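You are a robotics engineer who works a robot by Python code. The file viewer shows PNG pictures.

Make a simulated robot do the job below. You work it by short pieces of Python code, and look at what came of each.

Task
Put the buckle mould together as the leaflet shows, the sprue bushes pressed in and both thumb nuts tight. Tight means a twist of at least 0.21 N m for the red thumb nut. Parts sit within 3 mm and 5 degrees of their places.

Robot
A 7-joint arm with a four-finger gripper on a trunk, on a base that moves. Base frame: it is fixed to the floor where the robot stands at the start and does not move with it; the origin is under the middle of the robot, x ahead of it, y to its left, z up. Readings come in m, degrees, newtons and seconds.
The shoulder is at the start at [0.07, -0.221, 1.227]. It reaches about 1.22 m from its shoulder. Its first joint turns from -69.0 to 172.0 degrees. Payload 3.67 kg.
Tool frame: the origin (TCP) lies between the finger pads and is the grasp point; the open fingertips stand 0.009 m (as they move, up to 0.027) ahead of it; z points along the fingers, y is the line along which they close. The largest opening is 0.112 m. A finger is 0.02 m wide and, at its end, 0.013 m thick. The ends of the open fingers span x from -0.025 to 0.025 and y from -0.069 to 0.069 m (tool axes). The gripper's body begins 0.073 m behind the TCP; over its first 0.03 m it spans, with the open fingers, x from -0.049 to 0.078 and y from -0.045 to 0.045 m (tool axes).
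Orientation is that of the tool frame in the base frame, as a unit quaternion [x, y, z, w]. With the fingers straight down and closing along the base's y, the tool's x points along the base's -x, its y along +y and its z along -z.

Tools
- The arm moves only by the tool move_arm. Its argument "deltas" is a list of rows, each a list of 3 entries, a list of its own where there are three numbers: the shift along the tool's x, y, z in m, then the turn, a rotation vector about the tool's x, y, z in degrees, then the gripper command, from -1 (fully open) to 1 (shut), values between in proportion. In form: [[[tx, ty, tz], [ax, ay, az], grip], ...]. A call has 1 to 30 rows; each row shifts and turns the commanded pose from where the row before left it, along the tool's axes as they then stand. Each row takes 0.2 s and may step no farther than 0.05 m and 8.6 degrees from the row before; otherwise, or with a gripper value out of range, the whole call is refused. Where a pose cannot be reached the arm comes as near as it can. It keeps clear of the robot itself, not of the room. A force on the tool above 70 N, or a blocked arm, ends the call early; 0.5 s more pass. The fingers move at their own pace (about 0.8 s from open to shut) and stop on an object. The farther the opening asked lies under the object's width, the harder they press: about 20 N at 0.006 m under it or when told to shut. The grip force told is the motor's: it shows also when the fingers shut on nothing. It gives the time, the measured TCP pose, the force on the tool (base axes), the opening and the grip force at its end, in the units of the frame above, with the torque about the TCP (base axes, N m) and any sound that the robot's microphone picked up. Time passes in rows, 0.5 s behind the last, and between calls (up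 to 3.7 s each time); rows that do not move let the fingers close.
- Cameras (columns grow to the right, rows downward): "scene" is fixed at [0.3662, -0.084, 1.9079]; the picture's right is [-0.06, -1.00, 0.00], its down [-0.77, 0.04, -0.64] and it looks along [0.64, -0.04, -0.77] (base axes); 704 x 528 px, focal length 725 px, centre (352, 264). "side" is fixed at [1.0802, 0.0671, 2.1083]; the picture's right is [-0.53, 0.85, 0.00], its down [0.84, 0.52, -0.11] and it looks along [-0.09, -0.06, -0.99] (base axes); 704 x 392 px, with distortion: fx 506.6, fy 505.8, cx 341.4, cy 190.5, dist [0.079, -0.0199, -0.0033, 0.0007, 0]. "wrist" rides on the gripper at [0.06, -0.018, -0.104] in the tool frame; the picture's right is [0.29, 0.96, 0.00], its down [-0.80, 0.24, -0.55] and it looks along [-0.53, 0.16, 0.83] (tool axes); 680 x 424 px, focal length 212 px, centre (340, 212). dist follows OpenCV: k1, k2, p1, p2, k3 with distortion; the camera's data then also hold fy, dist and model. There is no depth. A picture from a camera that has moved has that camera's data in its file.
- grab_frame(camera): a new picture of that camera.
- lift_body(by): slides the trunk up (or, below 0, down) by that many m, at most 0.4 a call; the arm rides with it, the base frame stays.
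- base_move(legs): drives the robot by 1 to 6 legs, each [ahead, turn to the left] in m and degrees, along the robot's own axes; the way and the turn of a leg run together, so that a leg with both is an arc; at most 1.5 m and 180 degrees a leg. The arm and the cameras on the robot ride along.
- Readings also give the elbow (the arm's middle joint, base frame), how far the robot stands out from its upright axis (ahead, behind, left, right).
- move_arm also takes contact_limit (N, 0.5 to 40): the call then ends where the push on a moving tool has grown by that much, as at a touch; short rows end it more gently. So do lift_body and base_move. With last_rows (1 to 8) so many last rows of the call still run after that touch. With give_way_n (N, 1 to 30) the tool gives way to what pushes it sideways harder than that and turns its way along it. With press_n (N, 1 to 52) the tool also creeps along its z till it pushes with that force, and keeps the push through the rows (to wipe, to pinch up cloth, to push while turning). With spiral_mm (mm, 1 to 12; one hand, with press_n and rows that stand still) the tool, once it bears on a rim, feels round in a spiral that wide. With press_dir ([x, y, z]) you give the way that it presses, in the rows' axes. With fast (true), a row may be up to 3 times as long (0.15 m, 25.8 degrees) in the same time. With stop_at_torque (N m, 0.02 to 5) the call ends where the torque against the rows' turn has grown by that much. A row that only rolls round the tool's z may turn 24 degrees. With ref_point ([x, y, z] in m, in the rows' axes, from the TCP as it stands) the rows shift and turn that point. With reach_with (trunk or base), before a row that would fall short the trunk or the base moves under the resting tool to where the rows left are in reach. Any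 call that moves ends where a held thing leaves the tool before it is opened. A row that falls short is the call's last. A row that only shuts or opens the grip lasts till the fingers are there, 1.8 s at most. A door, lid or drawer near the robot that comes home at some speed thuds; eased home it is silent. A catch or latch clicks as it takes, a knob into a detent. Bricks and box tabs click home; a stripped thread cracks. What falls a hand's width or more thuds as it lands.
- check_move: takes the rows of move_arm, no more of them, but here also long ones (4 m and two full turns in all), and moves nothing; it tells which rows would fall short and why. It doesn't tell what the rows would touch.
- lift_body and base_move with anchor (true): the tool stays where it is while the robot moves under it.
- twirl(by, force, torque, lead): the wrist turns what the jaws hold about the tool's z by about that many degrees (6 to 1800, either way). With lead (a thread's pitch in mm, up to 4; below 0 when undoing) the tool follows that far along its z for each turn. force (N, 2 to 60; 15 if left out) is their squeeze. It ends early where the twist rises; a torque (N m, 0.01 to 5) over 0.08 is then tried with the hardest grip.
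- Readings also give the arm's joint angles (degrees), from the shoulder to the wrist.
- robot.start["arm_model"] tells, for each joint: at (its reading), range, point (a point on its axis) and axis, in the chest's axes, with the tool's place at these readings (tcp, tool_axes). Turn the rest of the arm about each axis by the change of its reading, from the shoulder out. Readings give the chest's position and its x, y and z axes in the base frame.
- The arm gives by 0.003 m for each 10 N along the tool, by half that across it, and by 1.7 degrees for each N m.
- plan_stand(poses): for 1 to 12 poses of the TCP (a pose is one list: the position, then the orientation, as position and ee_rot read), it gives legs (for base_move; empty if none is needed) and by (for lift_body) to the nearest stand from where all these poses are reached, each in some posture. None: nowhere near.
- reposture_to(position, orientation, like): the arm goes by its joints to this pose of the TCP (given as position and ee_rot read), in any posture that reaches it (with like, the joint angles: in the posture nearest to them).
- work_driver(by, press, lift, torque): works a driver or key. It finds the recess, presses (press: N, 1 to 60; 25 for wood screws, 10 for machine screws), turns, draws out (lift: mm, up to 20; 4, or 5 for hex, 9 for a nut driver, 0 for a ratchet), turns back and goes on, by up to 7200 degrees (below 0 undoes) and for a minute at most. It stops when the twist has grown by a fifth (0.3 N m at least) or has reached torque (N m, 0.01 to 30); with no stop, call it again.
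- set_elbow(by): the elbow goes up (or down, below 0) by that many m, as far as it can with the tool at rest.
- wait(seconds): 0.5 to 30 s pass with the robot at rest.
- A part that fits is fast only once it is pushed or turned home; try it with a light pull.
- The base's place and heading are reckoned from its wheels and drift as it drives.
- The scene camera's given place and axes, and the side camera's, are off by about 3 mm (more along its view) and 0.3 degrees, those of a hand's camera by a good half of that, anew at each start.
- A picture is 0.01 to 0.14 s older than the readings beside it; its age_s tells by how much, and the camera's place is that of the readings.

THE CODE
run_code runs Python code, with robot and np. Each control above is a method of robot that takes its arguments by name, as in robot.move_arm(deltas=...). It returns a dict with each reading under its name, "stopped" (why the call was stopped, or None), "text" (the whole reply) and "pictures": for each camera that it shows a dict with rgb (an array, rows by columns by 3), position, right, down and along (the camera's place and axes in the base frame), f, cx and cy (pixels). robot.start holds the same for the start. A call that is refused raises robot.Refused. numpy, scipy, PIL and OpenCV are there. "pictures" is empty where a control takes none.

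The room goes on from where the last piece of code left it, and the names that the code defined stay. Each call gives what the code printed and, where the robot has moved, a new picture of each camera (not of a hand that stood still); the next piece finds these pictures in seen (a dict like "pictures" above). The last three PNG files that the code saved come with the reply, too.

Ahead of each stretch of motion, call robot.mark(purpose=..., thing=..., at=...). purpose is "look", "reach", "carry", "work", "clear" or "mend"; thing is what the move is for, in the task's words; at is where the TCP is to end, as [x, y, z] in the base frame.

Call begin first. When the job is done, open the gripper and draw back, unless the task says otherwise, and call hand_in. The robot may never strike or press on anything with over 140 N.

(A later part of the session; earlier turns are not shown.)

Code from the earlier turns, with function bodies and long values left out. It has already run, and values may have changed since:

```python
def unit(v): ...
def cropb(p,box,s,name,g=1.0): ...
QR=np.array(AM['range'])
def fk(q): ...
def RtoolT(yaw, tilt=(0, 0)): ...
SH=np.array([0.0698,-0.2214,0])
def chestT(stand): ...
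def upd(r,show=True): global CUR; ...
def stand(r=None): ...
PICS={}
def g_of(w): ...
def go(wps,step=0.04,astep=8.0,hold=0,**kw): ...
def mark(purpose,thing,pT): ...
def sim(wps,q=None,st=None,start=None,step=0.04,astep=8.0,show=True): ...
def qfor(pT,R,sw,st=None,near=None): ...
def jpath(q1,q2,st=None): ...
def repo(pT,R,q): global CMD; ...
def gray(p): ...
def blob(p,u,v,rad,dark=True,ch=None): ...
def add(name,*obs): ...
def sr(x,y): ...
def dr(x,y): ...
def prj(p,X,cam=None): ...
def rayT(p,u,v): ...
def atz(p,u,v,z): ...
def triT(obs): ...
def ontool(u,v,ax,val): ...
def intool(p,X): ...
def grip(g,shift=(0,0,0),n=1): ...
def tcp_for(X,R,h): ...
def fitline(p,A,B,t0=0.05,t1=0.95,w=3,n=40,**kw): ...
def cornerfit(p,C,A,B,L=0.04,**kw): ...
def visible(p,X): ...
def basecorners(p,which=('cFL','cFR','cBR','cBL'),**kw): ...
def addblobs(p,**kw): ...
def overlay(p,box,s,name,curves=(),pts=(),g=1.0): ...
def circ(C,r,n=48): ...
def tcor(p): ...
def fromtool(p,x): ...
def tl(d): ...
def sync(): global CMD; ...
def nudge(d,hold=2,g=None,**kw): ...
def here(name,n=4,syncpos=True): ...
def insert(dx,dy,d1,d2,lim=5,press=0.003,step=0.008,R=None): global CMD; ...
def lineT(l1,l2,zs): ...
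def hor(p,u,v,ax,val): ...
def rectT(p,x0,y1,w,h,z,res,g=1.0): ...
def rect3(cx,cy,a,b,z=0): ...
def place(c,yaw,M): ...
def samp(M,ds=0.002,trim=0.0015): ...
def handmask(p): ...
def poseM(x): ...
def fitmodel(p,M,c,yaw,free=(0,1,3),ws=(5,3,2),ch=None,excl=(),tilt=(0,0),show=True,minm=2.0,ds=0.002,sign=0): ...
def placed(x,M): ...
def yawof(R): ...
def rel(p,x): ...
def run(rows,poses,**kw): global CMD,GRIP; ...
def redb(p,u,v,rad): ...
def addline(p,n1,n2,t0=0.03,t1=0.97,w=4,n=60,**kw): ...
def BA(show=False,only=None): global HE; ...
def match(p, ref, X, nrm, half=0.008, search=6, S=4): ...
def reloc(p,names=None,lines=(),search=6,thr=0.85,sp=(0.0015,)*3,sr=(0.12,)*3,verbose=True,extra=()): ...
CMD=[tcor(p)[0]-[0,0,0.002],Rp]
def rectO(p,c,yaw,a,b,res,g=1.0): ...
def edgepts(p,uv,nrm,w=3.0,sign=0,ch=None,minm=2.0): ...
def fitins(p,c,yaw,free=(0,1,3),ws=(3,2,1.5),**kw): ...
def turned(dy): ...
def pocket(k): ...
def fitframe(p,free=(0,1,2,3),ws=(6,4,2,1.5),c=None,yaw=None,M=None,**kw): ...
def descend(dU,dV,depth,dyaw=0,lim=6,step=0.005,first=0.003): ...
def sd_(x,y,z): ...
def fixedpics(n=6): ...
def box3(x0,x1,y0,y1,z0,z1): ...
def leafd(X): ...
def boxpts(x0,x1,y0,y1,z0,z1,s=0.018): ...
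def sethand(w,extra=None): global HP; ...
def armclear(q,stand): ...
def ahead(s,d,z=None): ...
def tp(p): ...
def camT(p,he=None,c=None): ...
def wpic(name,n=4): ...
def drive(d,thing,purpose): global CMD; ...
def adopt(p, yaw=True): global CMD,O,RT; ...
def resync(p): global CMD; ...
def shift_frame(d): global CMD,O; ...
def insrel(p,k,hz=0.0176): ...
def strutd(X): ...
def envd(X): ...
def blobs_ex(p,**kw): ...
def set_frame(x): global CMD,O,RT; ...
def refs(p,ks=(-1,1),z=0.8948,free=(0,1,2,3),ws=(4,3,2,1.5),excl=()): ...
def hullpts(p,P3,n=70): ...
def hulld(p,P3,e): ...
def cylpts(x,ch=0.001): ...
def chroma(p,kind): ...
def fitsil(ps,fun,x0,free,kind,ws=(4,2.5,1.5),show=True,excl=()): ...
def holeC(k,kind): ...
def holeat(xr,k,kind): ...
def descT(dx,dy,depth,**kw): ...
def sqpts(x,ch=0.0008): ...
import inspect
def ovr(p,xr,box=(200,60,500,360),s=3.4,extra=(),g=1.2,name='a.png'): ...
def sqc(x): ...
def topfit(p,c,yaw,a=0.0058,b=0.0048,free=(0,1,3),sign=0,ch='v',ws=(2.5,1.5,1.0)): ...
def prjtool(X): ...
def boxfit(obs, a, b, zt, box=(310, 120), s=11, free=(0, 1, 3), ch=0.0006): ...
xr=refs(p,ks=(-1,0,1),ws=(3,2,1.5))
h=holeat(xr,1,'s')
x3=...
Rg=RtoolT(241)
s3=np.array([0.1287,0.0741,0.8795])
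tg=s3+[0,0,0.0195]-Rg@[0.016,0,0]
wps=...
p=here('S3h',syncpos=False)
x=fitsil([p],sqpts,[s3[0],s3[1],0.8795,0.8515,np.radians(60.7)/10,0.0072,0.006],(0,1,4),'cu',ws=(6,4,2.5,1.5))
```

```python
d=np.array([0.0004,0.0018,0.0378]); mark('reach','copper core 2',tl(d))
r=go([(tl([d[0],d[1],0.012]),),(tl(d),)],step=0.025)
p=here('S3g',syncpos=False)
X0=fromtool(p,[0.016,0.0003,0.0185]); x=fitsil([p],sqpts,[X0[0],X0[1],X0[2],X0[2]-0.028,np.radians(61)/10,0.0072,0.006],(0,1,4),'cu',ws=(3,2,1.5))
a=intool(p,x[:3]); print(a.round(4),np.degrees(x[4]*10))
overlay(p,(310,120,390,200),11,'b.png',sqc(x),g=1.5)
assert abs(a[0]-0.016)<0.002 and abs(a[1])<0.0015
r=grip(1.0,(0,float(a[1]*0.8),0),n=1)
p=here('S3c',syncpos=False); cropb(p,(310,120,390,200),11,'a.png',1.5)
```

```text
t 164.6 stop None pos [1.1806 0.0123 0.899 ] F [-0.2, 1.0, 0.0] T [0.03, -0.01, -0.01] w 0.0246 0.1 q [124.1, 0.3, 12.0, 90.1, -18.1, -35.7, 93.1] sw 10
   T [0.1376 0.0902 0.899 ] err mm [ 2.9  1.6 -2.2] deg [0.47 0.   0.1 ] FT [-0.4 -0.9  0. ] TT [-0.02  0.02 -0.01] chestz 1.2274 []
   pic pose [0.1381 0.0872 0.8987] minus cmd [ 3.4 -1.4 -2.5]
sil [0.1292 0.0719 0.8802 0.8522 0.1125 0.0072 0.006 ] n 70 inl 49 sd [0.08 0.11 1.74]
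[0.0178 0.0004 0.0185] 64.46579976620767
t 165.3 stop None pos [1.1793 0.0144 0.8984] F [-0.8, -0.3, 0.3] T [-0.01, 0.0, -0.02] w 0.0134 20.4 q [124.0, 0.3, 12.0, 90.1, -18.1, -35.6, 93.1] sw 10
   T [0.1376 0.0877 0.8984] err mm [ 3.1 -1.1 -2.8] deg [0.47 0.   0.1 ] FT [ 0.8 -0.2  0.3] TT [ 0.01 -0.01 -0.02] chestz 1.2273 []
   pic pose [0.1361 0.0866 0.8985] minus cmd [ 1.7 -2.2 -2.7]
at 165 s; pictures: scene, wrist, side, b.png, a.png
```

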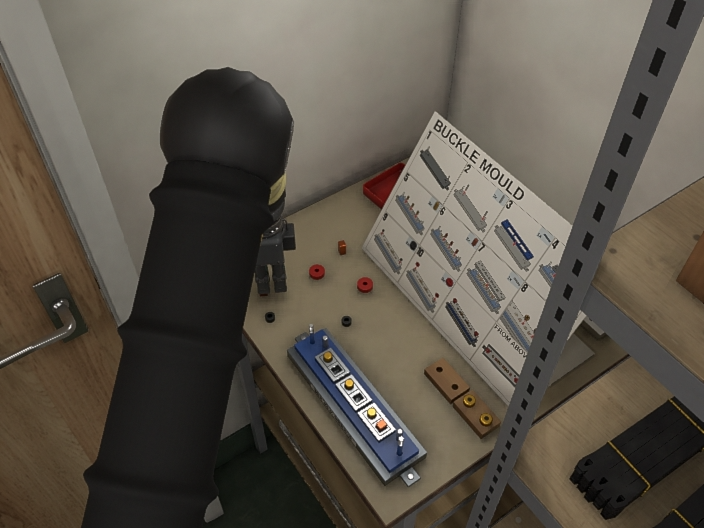

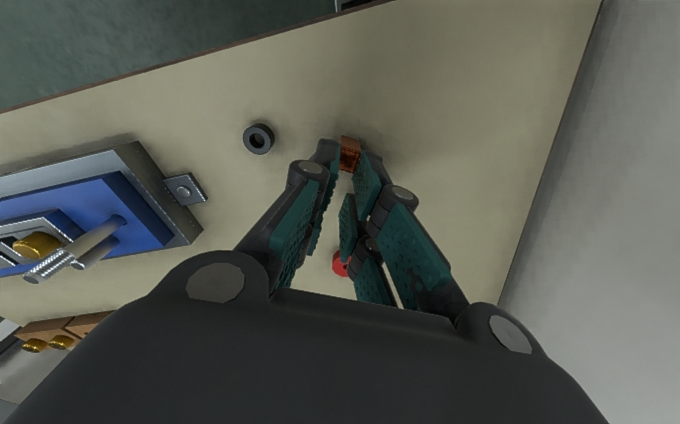

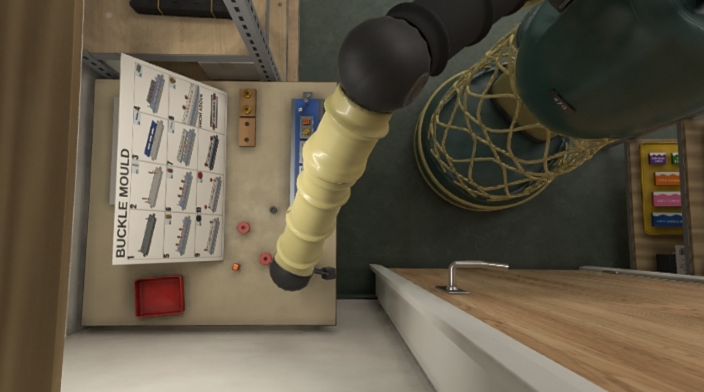

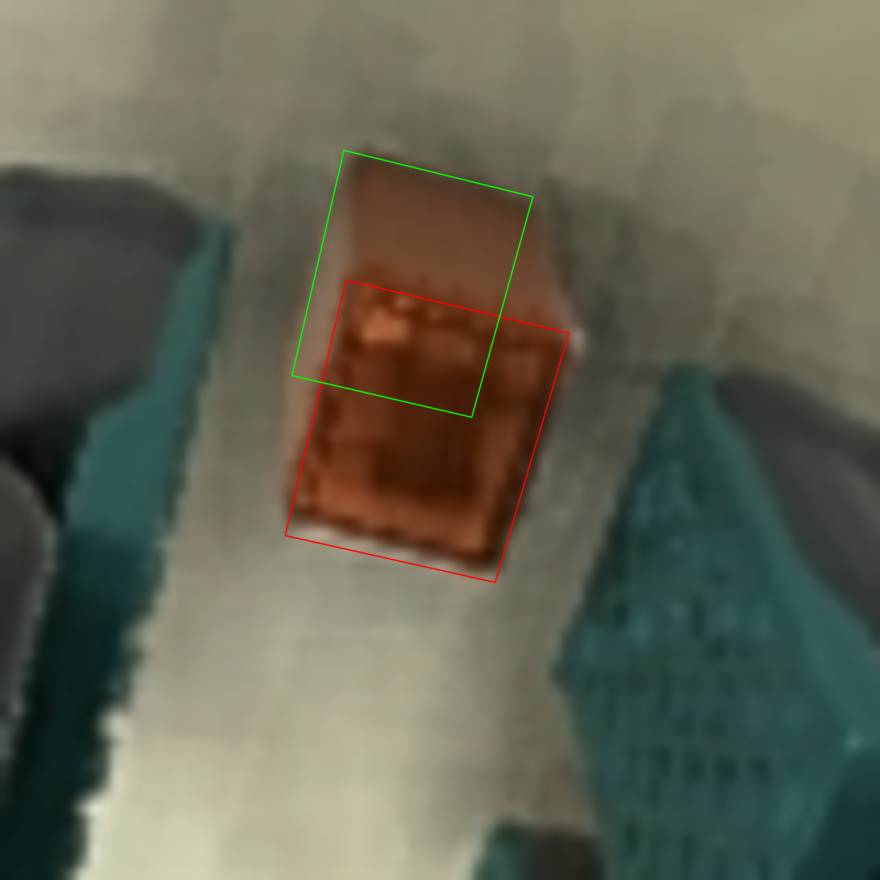

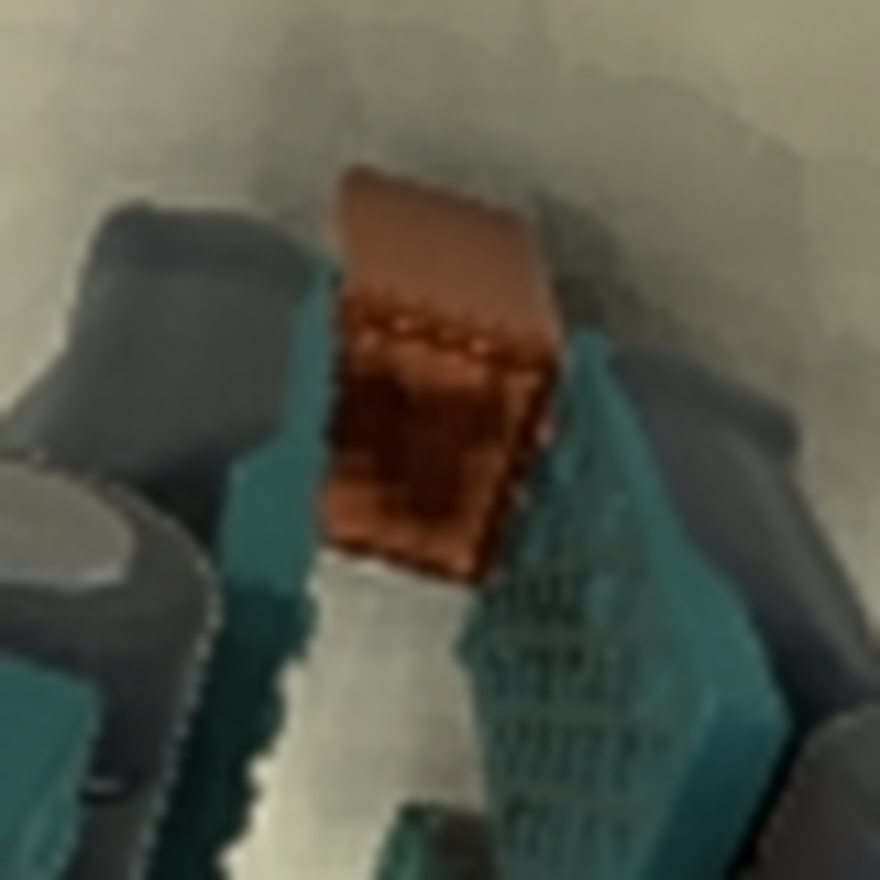

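```python
xb=boxfit([((1,-1,0),(343,163)),((1,1,0),(528,213)),((1,1,1),(568,358)),((-1,1,1),(482,588))],0.0074,0.0064,0.019)
Rp=RtoolT(269.6); t1=holeC(0,'s')+[-0.002,0,0.047+0.008+0.002]-Rp@[xb[0],0.0003,0]
wps=[(CMD[0]+[0,0,0.045],),(CMD[0]+[0.04,0.008,0.085],RtoolT(247)),(np.array([0.30,0.115,0.992]),RtoolT(260)),(t1+[-0.03,0.004,0.03],Rp),(t1,)]
sim(wps)
mark('carry','copper core 2',t1)
r=go(wps)
p=here('S3p',syncpos=False)
xr=refs(p,ks=(-1,0,1),ws=(6,4,3,2,1.5))
h=holeat(xr,0,'s'); print(intool(p,h).round(4)); rel(p,xr)
ovr(p,xr,box=(170,80,510,280),s=4,extra=[circ(h,0.001)])
cropb(p,(310,120,390,200),11,'b.png',1.5)
```

```text
[0.0168 0.0001 0.019 ] yaw -0.7 [-0.7 -0.7  0.5  0.1  0.1 -0.6  0.1  1.3]
sim n=11 arm 99 rack hand 112 lw lim 23 sw 16 [142.  20.   0. 119. -39. -27.  66.]
t 167.8 stop None pos [ 0.9495 -0.145   0.9485] F [0.2, -0.4, -1.1] T [0.01, 0.02, -0.02] w 0.0134 19.9 q [141.7, 20.3, 0.5, 118.8, -38.8, -26.2, 66.3] sw 16
   T [0.4171 0.0977 0.9485] err mm [-0.8  1.5 -3.2] deg [0.15 0.21 0.05] FT [ 0.   0.4 -1.1] TT [-0.02 -0.01 -0.02] chestz 1.2274 []
   pic pose [0.4171 0.096  0.9478] minus cmd [-0.8 -0.1 -3.9]
fit [0.406  0.0792 0.8929] yaw -0.44 tilt [0. 0.] inl 314/324 rms 0.19 sd [0.03 0.04 0.1  0.48]
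[ 0.017  -0.0018  0.0549]
   in tool [0.0169 0.0109 0.0549] x-axis [ 0.0044 -1.     -0.0014] z-axis [-0.0006  0.0014 -1.    ] tool yaw 269.81 tool z [-0.0014  0.0006 -1.    ]
at 168 s; pictures: scene, wrist, side, a.png, b.png
```

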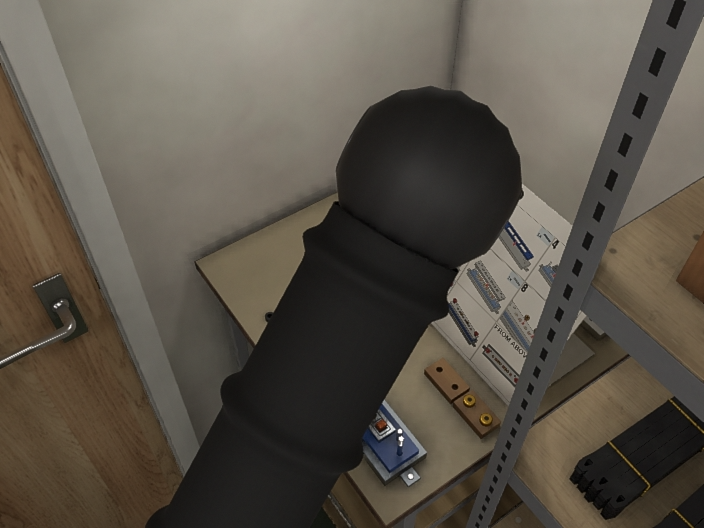

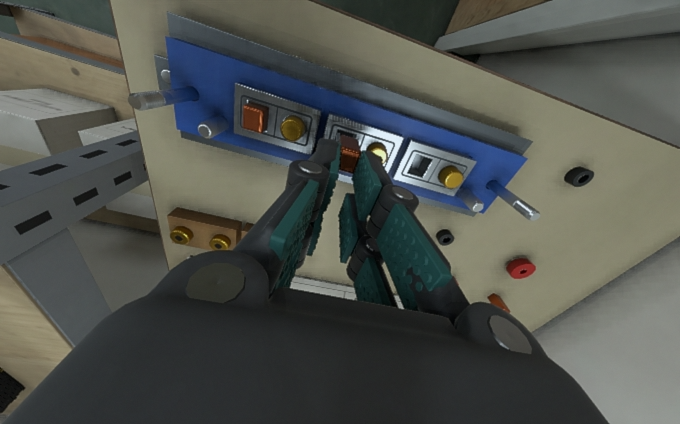

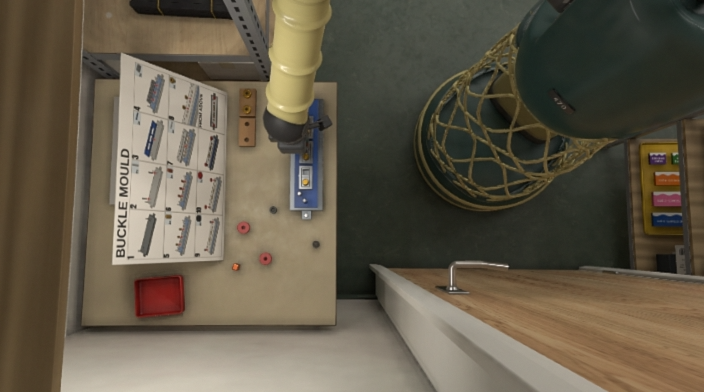

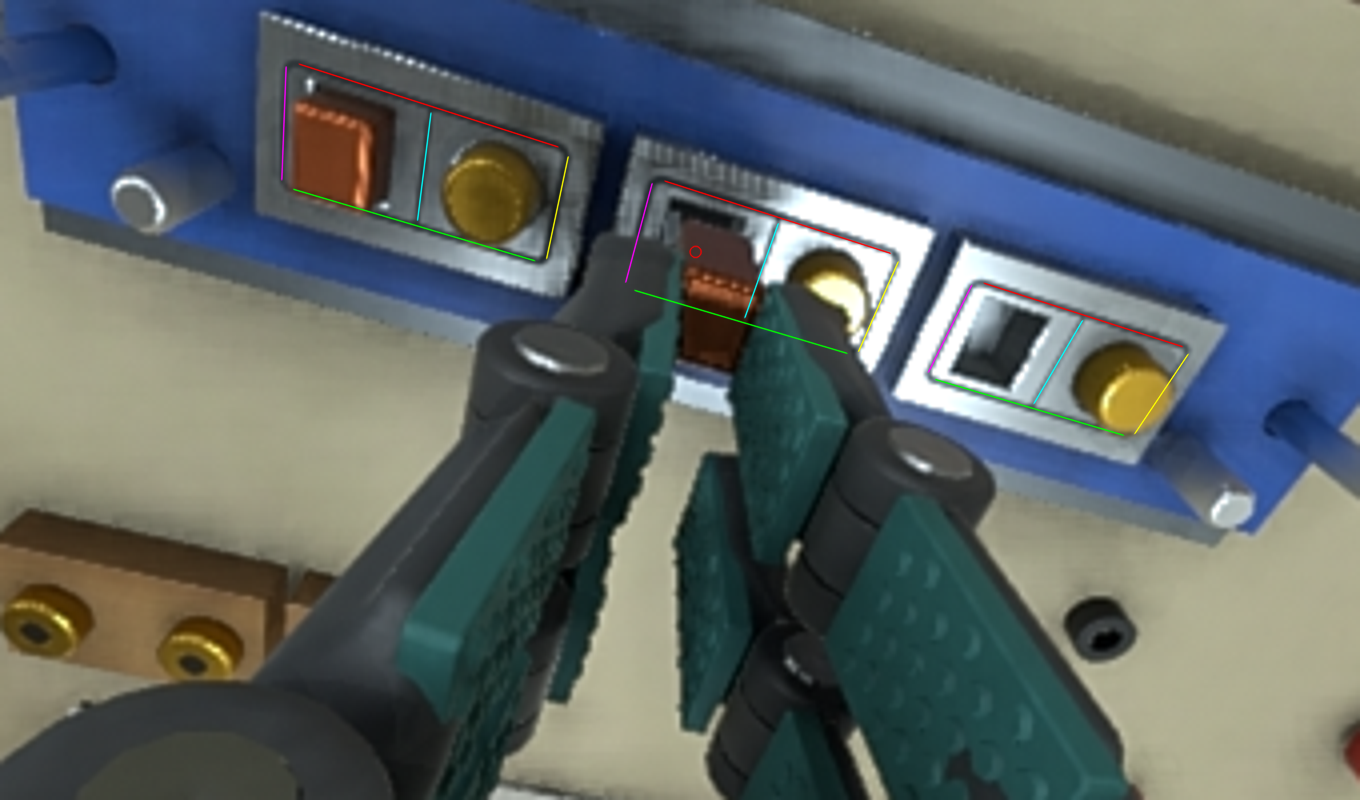

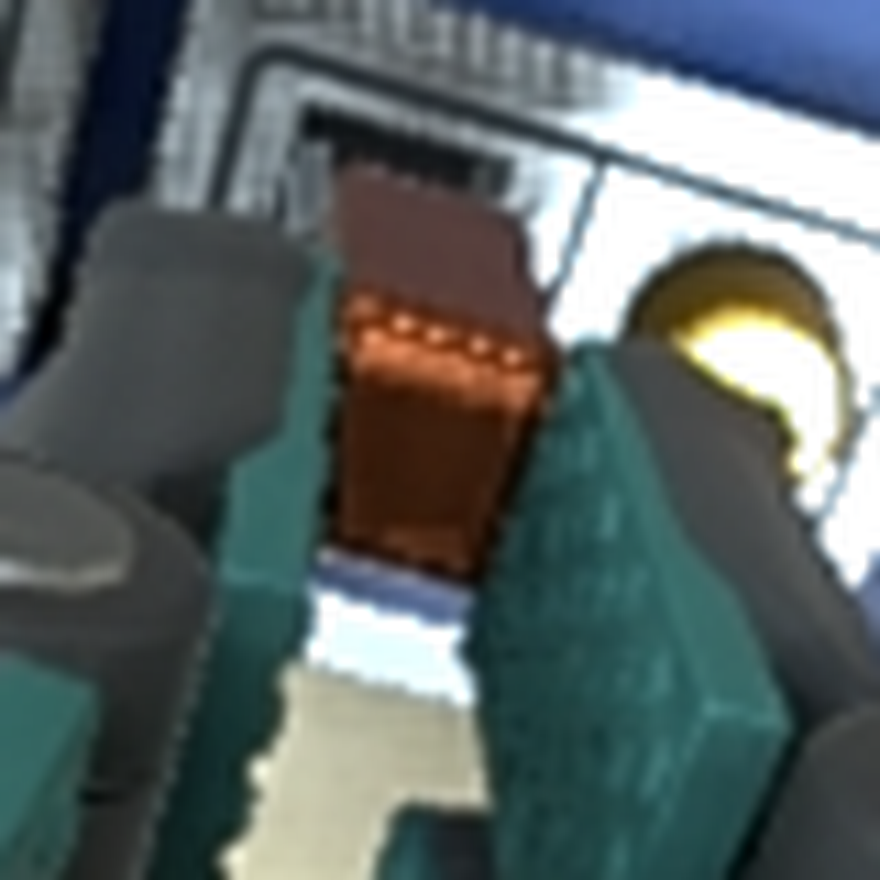

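```python
r=descT(0.0,-0.0015,0.0168,dyaw=-0.2,lim=4,first=0.002)
p=here('S3i',syncpos=False)
xr=refs(p,ks=(-1,0,1),ws=(4,3,2,1.5))
h=holeat(xr,0,'s'); a=intool(p,h); print(a.round(4))
cropb(p,(310,120,390,200),11,'b.png',1.5)
if r['stopped'] is None and a[2]<0.040 and np.linalg.norm(r['force'])<3:
    mark('clear','copper core 2',CMD[0])
    r=grip(g_of(0.0175),n=1)
    p=here('S3d',syncpos=False)
    xr=refs(p,ks=(-1,0,1),ws=(3,2,1.5)); h=holeat(xr,0,'s')
    overlay(p,(310,120,390,200),11,'a.png',sqc(np.array([h[0],h[1],h[2]+0.010,h[2],np.radians(90)/10,0.0074,0.0064])),g=1.5)
```

```text
t 169.2 stop stopped in row 5: the force on the tool changed by as much as was asked; the commanded pose now lies on the row's line, as far along as the tool got pos [ 0.948  -0.1463  0.9391] F [-0.5, 0.3, -1.0] T [-0.03, 0.0, 0.01] w 0.0134 20.6 q [140.8, 19.9, 0.0, 118.8, -38.6, -25.1, 66.5] sw 15
   T [0.419  0.0979 0.9391] err mm [-0.3  1.8  4.2] deg [ 0.    0.   -0.26] FT [ 0.3 -0.5 -1. ] TT [ 0.03 -0.02  0.01] chestz 1.2274 []
   went down 9.4 mm
   pic pose [0.4203 0.0966 0.9404] minus cmd [ 1.   0.5 -1.9]
fit [0.4067 0.0793 0.8943] yaw -0.32 tilt [0. 0.] inl 280/319 rms 0.23 sd [0.04 0.04 0.1  0.45]
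[0.0174 0.0008 0.046 ]
at 169 s; pictures: scene, wrist, side, b.png
```

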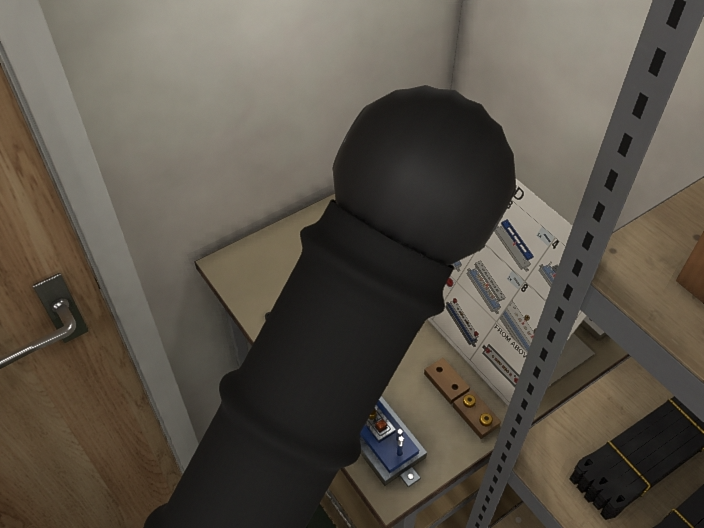

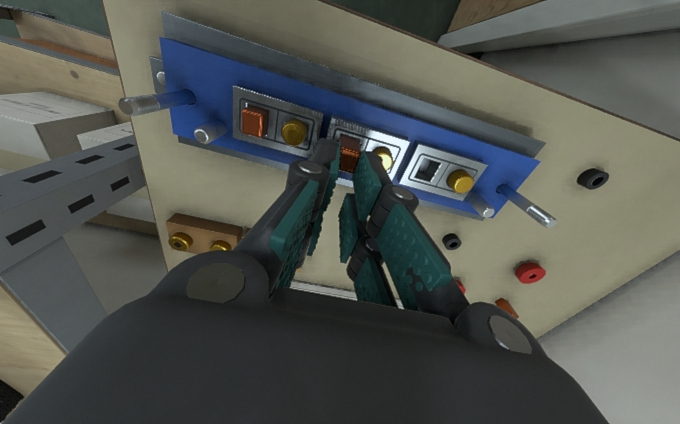

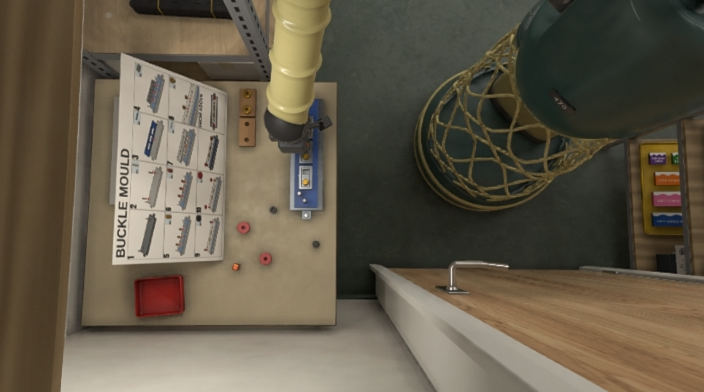

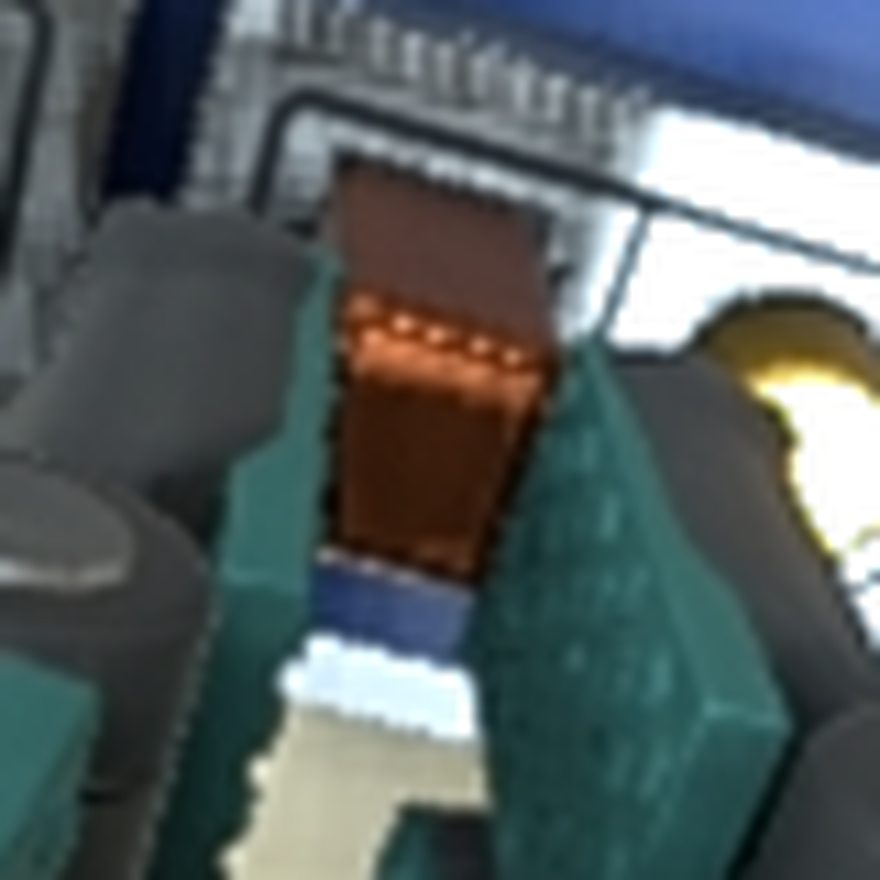

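```python
mark('carry','copper core 2',tl([0.0003,0.0008,0.008]))
r=descT(0.0003,0.0008,0.008,lim=5,first=0.0,step=0.003)
p=here('S3i2',syncpos=False)
xr=refs(p,ks=(-1,0,1),ws=(4,3,2,1.5))
h=holeat(xr,0,'s'); a=intool(p,h); print(a.round(4))
cropb(p,(310,120,390,200),11,'b.png',1.5)
if r['stopped'] is None and a[2]<0.040 and np.linalg.norm(r['force'])<3:
    mark('clear','copper core 2',CMD[0])
    r=grip(g_of(0.0175),n=1)
    p=here('S3d',syncpos=False)
    xr=refs(p,ks=(-1,0,1),ws=(3,2,1.5)); h=holeat(xr,0,'s')
    overlay(p,(310,120,390,200),11,'a.png',sqc(np.array([h[0],h[1],h[2]+0.010,h[2],np.radians(90)/10,0.0074,0.0064])),g=1.5)
```

```text
t 170.3 stop None pos [ 0.9476 -0.1489  0.9303] F [0.7, 0.0, -0.5] T [0.0, -0.02, -0.04] w 0.0134 20.1 q [139.9, 19.7, -0.2, 118.7, -38.6, -24.2, 66.5] sw 15
   T [0.4208 0.0999 0.9303] err mm [ 2.3  4.1 -4. ] deg [ 0.05  0.16 -0.26] FT [-0.6  0.4 -0.5] TT [ 0.01  0.02 -0.04] chestz 1.2274 []
   went down 8.8 mm
   pic pose [0.4199 0.0963 0.9309] minus cmd [ 1.4  0.5 -3.4]
fit [0.4061 0.0788 0.8937] yaw -0.40 tilt [0. 0.] inl 285/323 rms 0.24 sd [0.04 0.04 0.08 0.45]
[0.0176 0.0008 0.0371]
t 171.2 stop None pos [ 0.9476 -0.1493  0.9301] F [0.0, 1.1, -0.2] T [0.01, -0.02, 0.03] w 0.017 0.0 q [139.8, 19.7, -0.2, 118.6, -38.6, -24.2, 66.5] sw 15
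   T [0.421  0.1002 0.9301] err mm [ 2.5  4.4 -4.2] deg [ 0.05  0.16 -0.26] FT [-0.6 -0.9 -0.2] TT [0.   0.02 0.03] chestz 1.2274 ['mean force: [0.0, -0.1, -0.15]']
   pic pose [0.4202 0.0966 0.9306] minus cmd [ 1.7  0.8 -3.7]
fit [0.4061 0.0789 0.8938] yaw -0.39 tilt [0. 0.] inl 295/332 rms 0.25 sd [0.03 0.04 0.08 0.47]
at 171 s; pictures: scene, wrist, side, b.png, a.png
```

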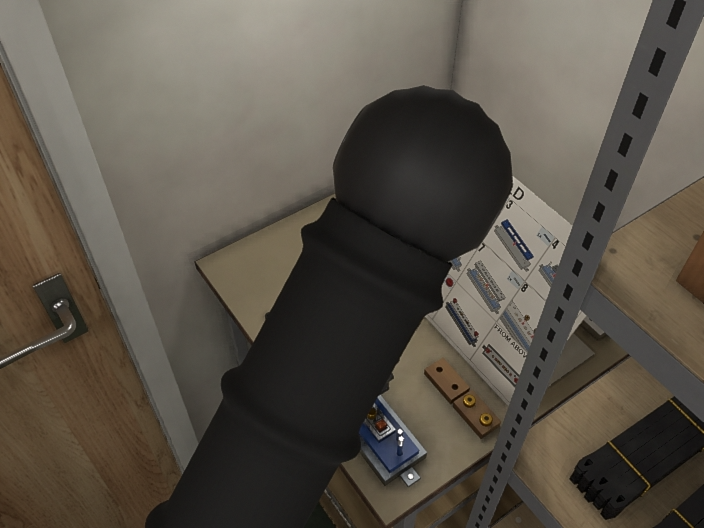

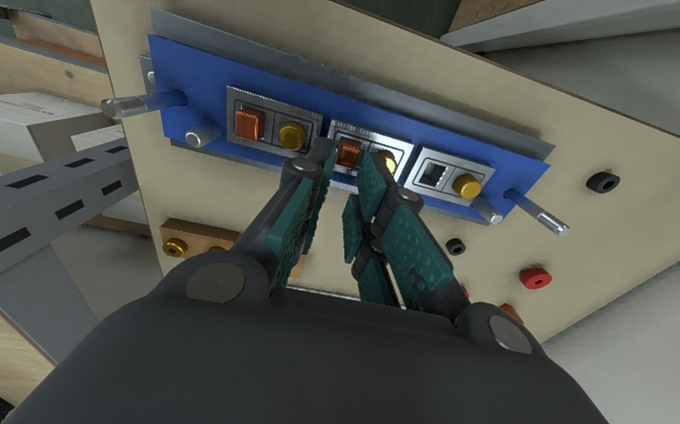

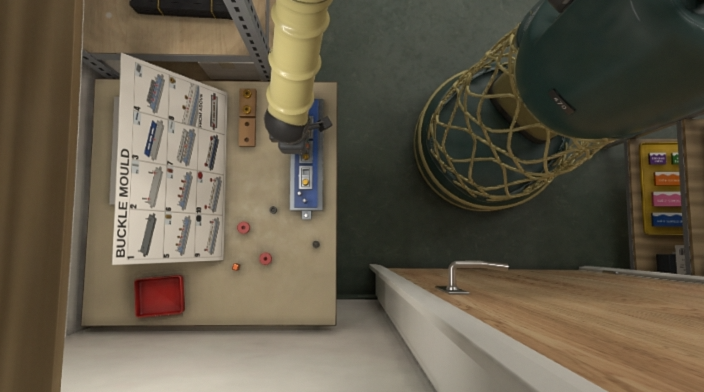

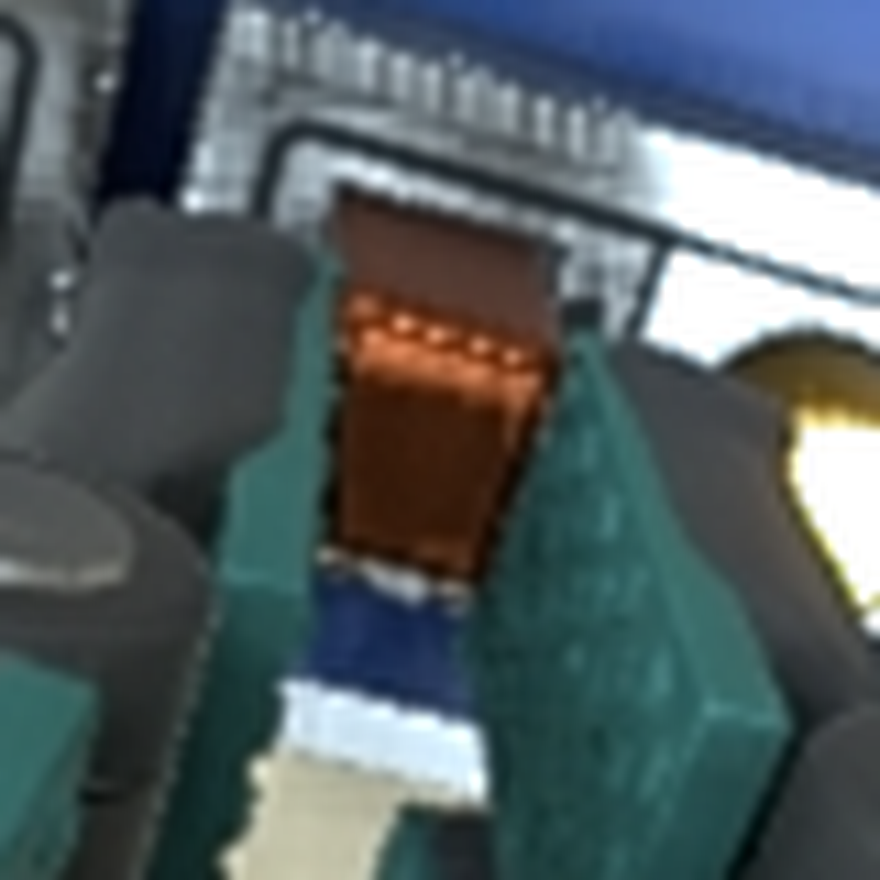

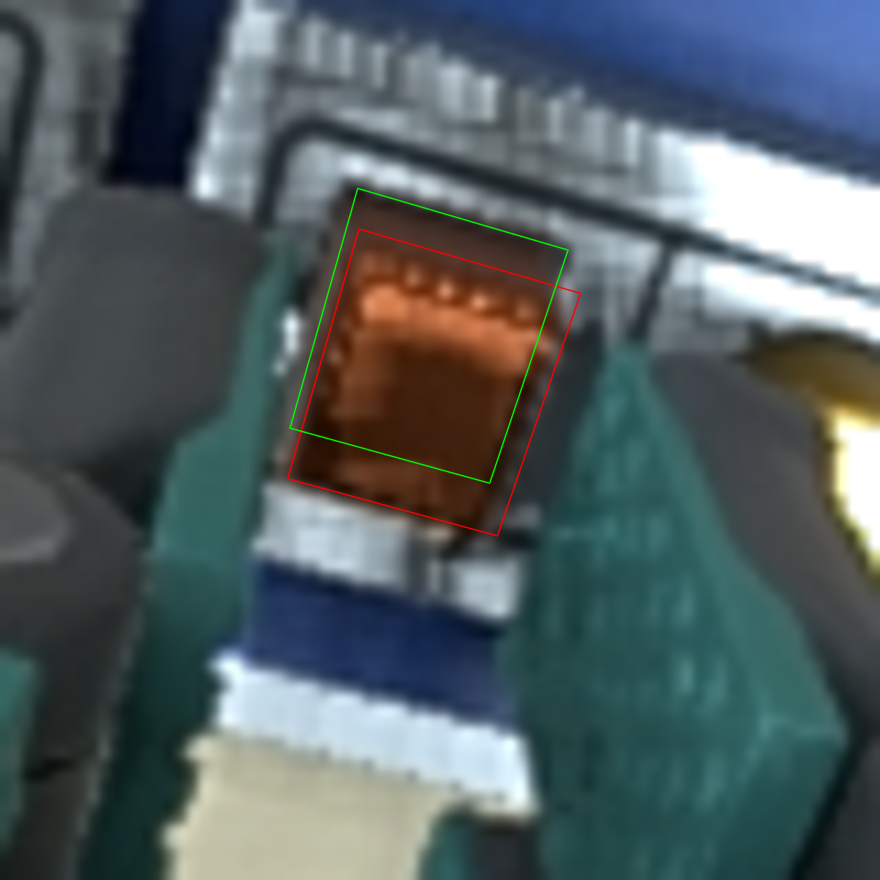

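```python
print(QR.T); 
print(CUR['text'])
sethand(0.026)
s1=np.array([0.1291,0.2475,0.8795])
for yw,xc in ((254.6,0.016),(254.6,0.008),(344.6,0.016),(164.6,0.016)):
    Rg=RtoolT(yw); tg=s1+[0,0,0.0185]-Rg@[xc,0,0]
    print(yw,xc,end=' '); sim([(CMD[0]+[0,0,0.025],),(CMD[0]+[-0.03,0.004,0.046],),(tg+[0.01,-0.02,0.07],Rg),(tg+[0,0,0.04],),(tg,)])
```

```text
[[ -66.  -23. -147.    2. -164. -115. -172.]
 [ 170.  147.  147.  144.  164.  115.  172.]]
time_s: 171.2
position: [0.9476, -0.1493, 0.9301]
ee_rot: [0.486, 0.874, 0.001, 0.001]
force: [0.0, 1.1, -0.2]
mean force: [0.0, -0.1, -0.15]
ft_torque: [0.01, -0.02, 0.03]
gripper_width: 0.017
finger_force: 0.0
joint angles: [139.8, 19.7, -0.2, 118.6, -38.6, -24.2, 66.5]
elbow: [0.7213, -0.1557, 1.5785]
joints allow a turn about the tool's z of: [190.0, -260.0]
trunk travel left (down, up): [-0.676, 0.164]
robot x, y, heading: [0.4199, 0.3328, -14.4]
stands out: [0.696, 0.28, 0.3, 0.476]
chest position: [0.4221, 0.3312, 1.2274]
chest axes: [[0.9681, -0.2504, -0.0002], [0.2504, 0.9681, 0.0004], [0.0001, -0.0005, 1.0]]
254.6 0.016 sim n=12 arm 77 leaf hand 0 leaf lim 25 sw 18 [113.  10.  15.  66. -23. -51.  70.]
254.6 0.008 sim n=12 arm 83 leaf hand 6 leaf lim 25 sw 18 [114.  10.  15.  67. -23. -50.  71.]
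344.6 0.016 sim n=15 arm 55 rack hand 11 leaf lim 25 sw 38 [108.  18.  34.  64. -46. -58.  -7.]
164.6 0.016 sim n=18 arm 93 leaf hand 11 leaf lim 19 sw -6 [116.  -3.  -6.  71.   9. -46. 142.]
at 171 s; pictures: none, as the robot has not moved
```

```python
q=np.array(CUR['joint angles']); p_,R_,pts,_=fk(q); print('SE',np.linalg.norm(pts[3]-SH),'EW',np.linalg.norm(pts[5]-pts[3]),'W-TCP',np.linalg.norm(pts[5]-p_))
sF=stand(); sB=ahead(sF,0.23); print(sF,sB)
def clr(q,st):
    c,Rch=chestT(st); p,R,pts,_=fk(q); S,E,W,P_=[Rch@x+c for x in (SH,pts[3],pts[5],p-R[:,2]*0.15)]
    t=np.linspace(0,1,40)[:,None]
    X=np.vstack([S+(E-S)*t,E+(W-E)*t,W+(P_-W)*t[::6]]); rad=np.r_[np.full(40,0.065),np.interp(t[:,0],[0,.15,.3,1],[.065,.06,.05,.045]),np.linspace(.045,.036,7)]
    d=envd(X); return {k:int((v-rad).min()*1000) for k,v in d.items() if k in('leaf','rack','shelf','rw')},E
for zc in (1.227,1.15,1.07):
  for (U,V,Zt) in ((0.4145,0.53,0.875),(0.4145,0.53,1.0),(0.4145,0.53,1.17),(0.4145,0.43,1.17),(0.41,0.3,1.1),(0.41,0.2,1.02)):
    out=[]
    for sw in (-30,-15,0,10):
        st=ahead(sF,0.23,zc); q=qfor([U,V,Zt],RtoolT(180),sw,st)
        out.append('--' if q is None else '%s Ez%.2f'%(clr(q,st)[0],clr(q,st)[1][2]))
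    print(zc,(U,V,Zt),' | '.join(out).replace("'",'').replace(': ',' '))
```

```text
SE 0.5213301759357281 EW 0.48141819331465097 W-TCP 0.22149999922784347
(np.float64(0.6034945667812102), np.float64(-0.5880278026410718), np.float64(132.78854310498457), np.float64(1.2274000000000003)) (np.float64(0.44725681483962754), np.float64(-0.4192386890459098), np.float64(132.78854310498457), np.float64(1.2274000000000003))
1.227 (0.4145, 0.53, 0.875) {rw 60, rack 156, leaf 5, shelf 82} Ez1.43 | {rw 60, rack 121, leaf 11, shelf 46} Ez1.46 | {rw 60, rack 60, leaf 14, shelf 33} Ez1.47 | {rw 60, rack 16, leaf 15, shelf 38} Ez1.47
1.227 (0.4145, 0.53, 1.0) {rw 61, rack 156, leaf 65, shelf 40} Ez1.51 | {rw 60, rack 128, leaf 65, shelf 8} Ez1.54 | {rw 60, rack 60, leaf 65, shelf -9} Ez1.55 | {rw 60, rack 10, leaf 65, shelf -14} Ez1.54
1.227 (0.4145, 0.53, 1.17) {rw 61, rack 156, leaf 191, shelf -3} Ez1.58 | {rw 61, rack 138, leaf 191, shelf -24} Ez1.61 | {rw 61, rack 61, leaf 191, shelf -36} Ez1.62 | {rw 61, rack 6, leaf 191, shelf -38} Ez1.62
1.227 (0.4145, 0.43, 1.17) {rw 161, rack 156, leaf 170, shelf 13} Ez1.62 | {rw 161, rack 154, leaf 170, shelf -6} Ez1.66 | {rw 161, rack 76, leaf 170, shelf -17} Ez1.67 | {rw 161, rack 23, leaf 170, shelf -20} Ez1.67
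1.227 (0.41, 0.3, 1.1) {rw 291, rack 161, leaf 154, shelf 93} Ez1.64 | {rw 291, rack 161, leaf 154, shelf 73} Ez1.68 | {rw 290, rack 106, leaf 154, shelf 58} Ez1.69 | {rw 290, rack 52, leaf 154, shelf 51} Ez1.69
1.227 (0.41, 0.2, 1.02) {rw 391, rack 161, leaf 192, shelf 166} Ez1.62 | {rw 390, rack 161, leaf 192, shelf 136} Ez1.67 | {rw 390, rack 125, leaf 192, shelf 111} Ez1.68 | {rw 390, rack 61, leaf 192, shelf 97} Ez1.68
1.15 (0.4145, 0.53, 0.875) {rw 60, rack 156, leaf -1, shelf 117} Ez1.40 | {rw 60, rack 125, leaf 4, shelf 81} Ez1.43 | {rw 60, rack 60, leaf 8, shelf 65} Ez1.45 | {rw 60, rack 12, leaf 8, shelf 67} Ez1.44
1.15 (0.4145, 0.53, 1.0) {rw 61, rack 156, leaf 65, shelf 85} Ez1.47 | {rw 61, rack 133, leaf 65, shelf 55} Ez1.50 | {rw 60, rack 60, leaf 65, shelf 38} Ez1.51 | {rw 60, rack 6, leaf 65, shelf 34} Ez1.51
1.15 (0.4145, 0.53, 1.17) {rw 61, rack 156, leaf 191, shelf 38} Ez1.53 | {rw 61, rack 133, leaf 191, shelf 17} Ez1.56 | {rw 61, rack 62, leaf 191, shelf 7} Ez1.57 | {rw 61, rack 13, leaf 191, shelf 6} Ez1.56
1.15 (0.4145, 0.43, 1.17) {rw 161, rack 156, leaf 170, shelf 45} Ez1.57 | {rw 161, rack 149, leaf 170, shelf 28} Ez1.60 | {rw 161, rack 81, leaf 170, shelf 18} Ez1.61 | {rw 161, rack 33, leaf 170, shelf 17} Ez1.61
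1.15 (0.41, 0.3, 1.1) {rw 291, rack 161, leaf 154, shelf 123} Ez1.59 | {rw 291, rack 159, leaf 154, shelf 106} Ez1.63 | {rw 291, rack 107, leaf 154, shelf 94} Ez1.64 | {rw 291, rack 65, leaf 154, shelf 88} Ez1.63
1.15 (0.41, 0.2, 1.02) {rw 391, rack 161, leaf 192, shelf 204} Ez1.58 | {rw 391, rack 161, leaf 192, shelf 180} Ez1.63 | {rw 390, rack 130, leaf 192, shelf 160} Ez1.64 | {rw 390, rack 90, leaf 192, shelf 148} Ez1.63
1.07 (0.4145, 0.53, 0.875) {rw 61, rack 156, leaf -10, shelf 162} Ez1.37 | {rw 60, rack 131, leaf -3, shelf 126} Ez1.40 | {rw 60, rack 60, leaf 0, shelf 110} Ez1.41 | {rw 60, rack 8, leaf 0, shelf 110} Ez1.40
1.07 (0.4145, 0.53, 1.0) {rw 61, rack 156, leaf 65, shelf 135} Ez1.42 | {rw 61, rack 138, leaf 65, shelf 107} Ez1.45 | {rw 61, rack 60, leaf 65, shelf 92} Ez1.46 | {rw 60, rack 5, leaf 65, shelf 89} Ez1.46
1.07 (0.4145, 0.53, 1.17) {rw 61, rack 156, leaf 191, shelf 81} Ez1.47 | {rw 61, rack 127, leaf 191, shelf 64} Ez1.49 | {rw 61, rack 64, leaf 191, shelf 56} Ez1.50 | {rw 61, rack 20, leaf 191, shelf 56} Ez1.50
1.07 (0.4145, 0.43, 1.17) {rw 161, rack 156, leaf 170, shelf 78} Ez1.51 | {rw 161, rack 143, leaf 170, shelf 64} Ez1.54 | {rw 161, rack 84, leaf 170, shelf 56} Ez1.55 | {rw 161, rack 41, leaf 170, shelf 56} Ez1.54
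1.07 (0.41, 0.3, 1.1) {rw 291, rack 161, leaf 154, shelf 150} Ez1.53 | {rw 291, rack 153, leaf 154, shelf 137} Ez1.56 | -- | --
1.07 (0.41, 0.2, 1.02) {rw 391, rack 161, leaf 192, shelf 238} Ez1.53 | {rw 391, rack 158, leaf 192, shelf 221} Ez1.57 | -- | --
at 171 s; pictures: none, as the robot has not moved
```

```python
print(PICS['Bp']['rd']['force'],PICS['Bi']['rd']['force'],PICS['Bp']['rd'].get('mean force'))
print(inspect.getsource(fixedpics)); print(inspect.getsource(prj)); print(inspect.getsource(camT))
FP=fixedpics()
print(type(FP), FP.keys() if isinstance(FP,dict) else len(FP))
```

```text
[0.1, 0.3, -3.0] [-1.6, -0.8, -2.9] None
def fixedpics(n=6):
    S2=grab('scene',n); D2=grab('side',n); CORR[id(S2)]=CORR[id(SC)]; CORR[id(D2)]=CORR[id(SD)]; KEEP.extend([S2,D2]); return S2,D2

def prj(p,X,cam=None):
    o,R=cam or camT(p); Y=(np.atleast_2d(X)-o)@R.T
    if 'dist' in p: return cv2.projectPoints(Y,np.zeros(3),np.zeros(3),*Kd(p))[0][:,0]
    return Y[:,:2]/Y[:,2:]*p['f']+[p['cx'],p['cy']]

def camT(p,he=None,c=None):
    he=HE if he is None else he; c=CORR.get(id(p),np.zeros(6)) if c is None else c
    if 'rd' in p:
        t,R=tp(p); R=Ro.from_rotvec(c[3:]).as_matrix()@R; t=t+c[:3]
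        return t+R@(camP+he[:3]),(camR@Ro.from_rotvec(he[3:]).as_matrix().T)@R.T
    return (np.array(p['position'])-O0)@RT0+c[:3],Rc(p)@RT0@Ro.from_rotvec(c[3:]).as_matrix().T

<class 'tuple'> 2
at 171 s; pictures: none, as the robot has not moved
```

```python
S2,D2=FP
st=stand(); c,Rch=chestT(st); q=np.array(CUR['joint angles']); p_,R_,pts,_=fk(q); S,E,W=[Rch@x+c for x in (SH,pts[3],pts[5])]; print(S,E,W)
def rings(pic,A,B,r,n=8):
    o=camT(pic)[0]; ax=unit(B-A); L=[];Rr=[]
    for t in np.linspace(0,1,n):
        X=A+(B-A)*t; s=unit(np.cross(ax,X-o)); L.append(X+s*r); Rr.append(X-s*r)
    return [np.array(L),np.array(Rr)]
def sph(pic,X,r):
    o=camT(pic)[0]; n=unit(X-o); a=unit(np.cross(n,[0.3,0.2,1])); b=np.cross(n,a); t=np.linspace(0,2*np.pi,40)[:,None]; return X+r*(a*np.cos(t)+b*np.sin(t))
overlay(D2,(200,0,420,200),5,'a.png',rings(D2,E,W,0.04)+[sph(D2,W,0.04)],g=1.1)
overlay(S2,(120,40,600,528),2,'b.png',rings(S2,S+(E-S)*.3,E,0.05)+[sph(S2,E,0.05),sph(S2,E,0.065)],g=1.6)
```

```text
[ 0.7186 -0.3864  1.2274] [ 0.6136 -0.015   1.5779] [0.4199 0.0984 1.152 ]
at 171 s; pictures: a.png, b.png
```

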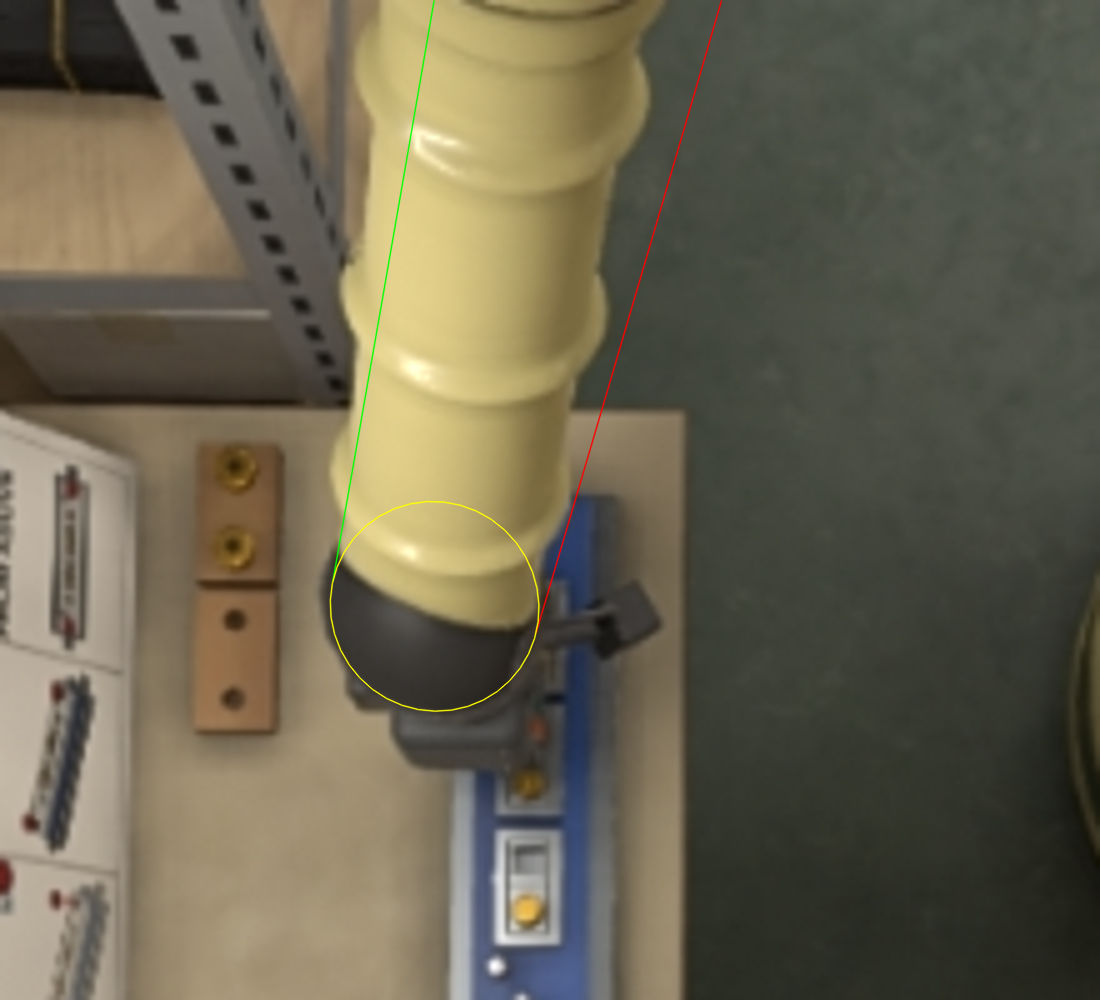

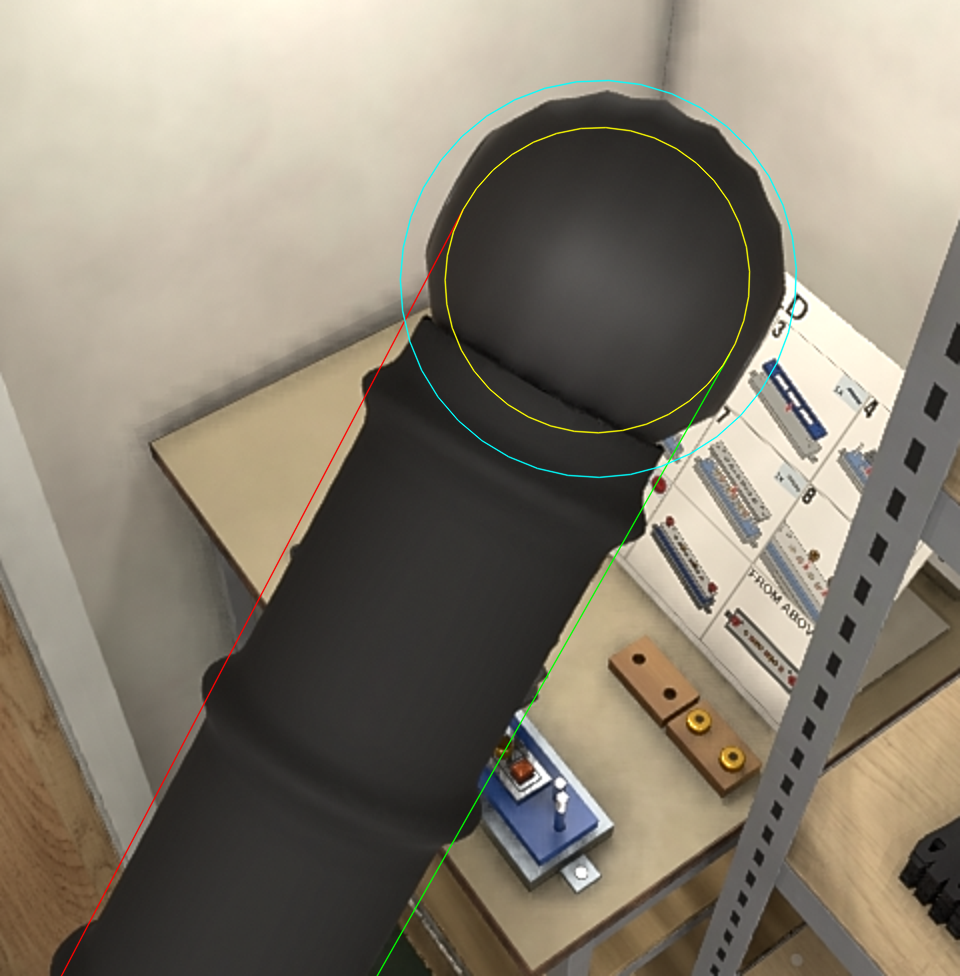

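```python
p_,R_,pts,axs=fk(q); P7=pts@Rch.T+c; A7=axs@Rch.T
a5=A7[4]*np.sign(A7[4]@(W-E)); a3=A7[2]*np.sign(A7[2]@(E-S))
Ef=W+a5*((E-W)@a5); Eu=S+a3*((E-S)@a3); print('fore offset',(Ef-E).round(4),np.linalg.norm(Ef-E),'upper offset',(Eu-E).round(4),np.linalg.norm(Eu-E), 'Ef-Eu',np.linalg.norm(Ef-Eu))
overlay(D2,(200,0,420,200),5,'a.png',rings(D2,Ef,W,0.04)+[sph(D2,W,0.042)],g=1.1)
overlay(S2,(120,40,600,528),2,'b.png',rings(S2,S+(Eu-S)*.3,Eu,0.05)+[sph(S2,E,0.06),sph(S2,Ef,0.04)],g=1.6)
```

```text
fore offset [-0.0143  0.0315  0.0118] 0.03656330911883231 upper offset [ 0.019  -0.0204  0.0235] 0.03644815165570878 Ef-Eu 0.06277852104632643
at 171 s; pictures: a.png, b.png
```

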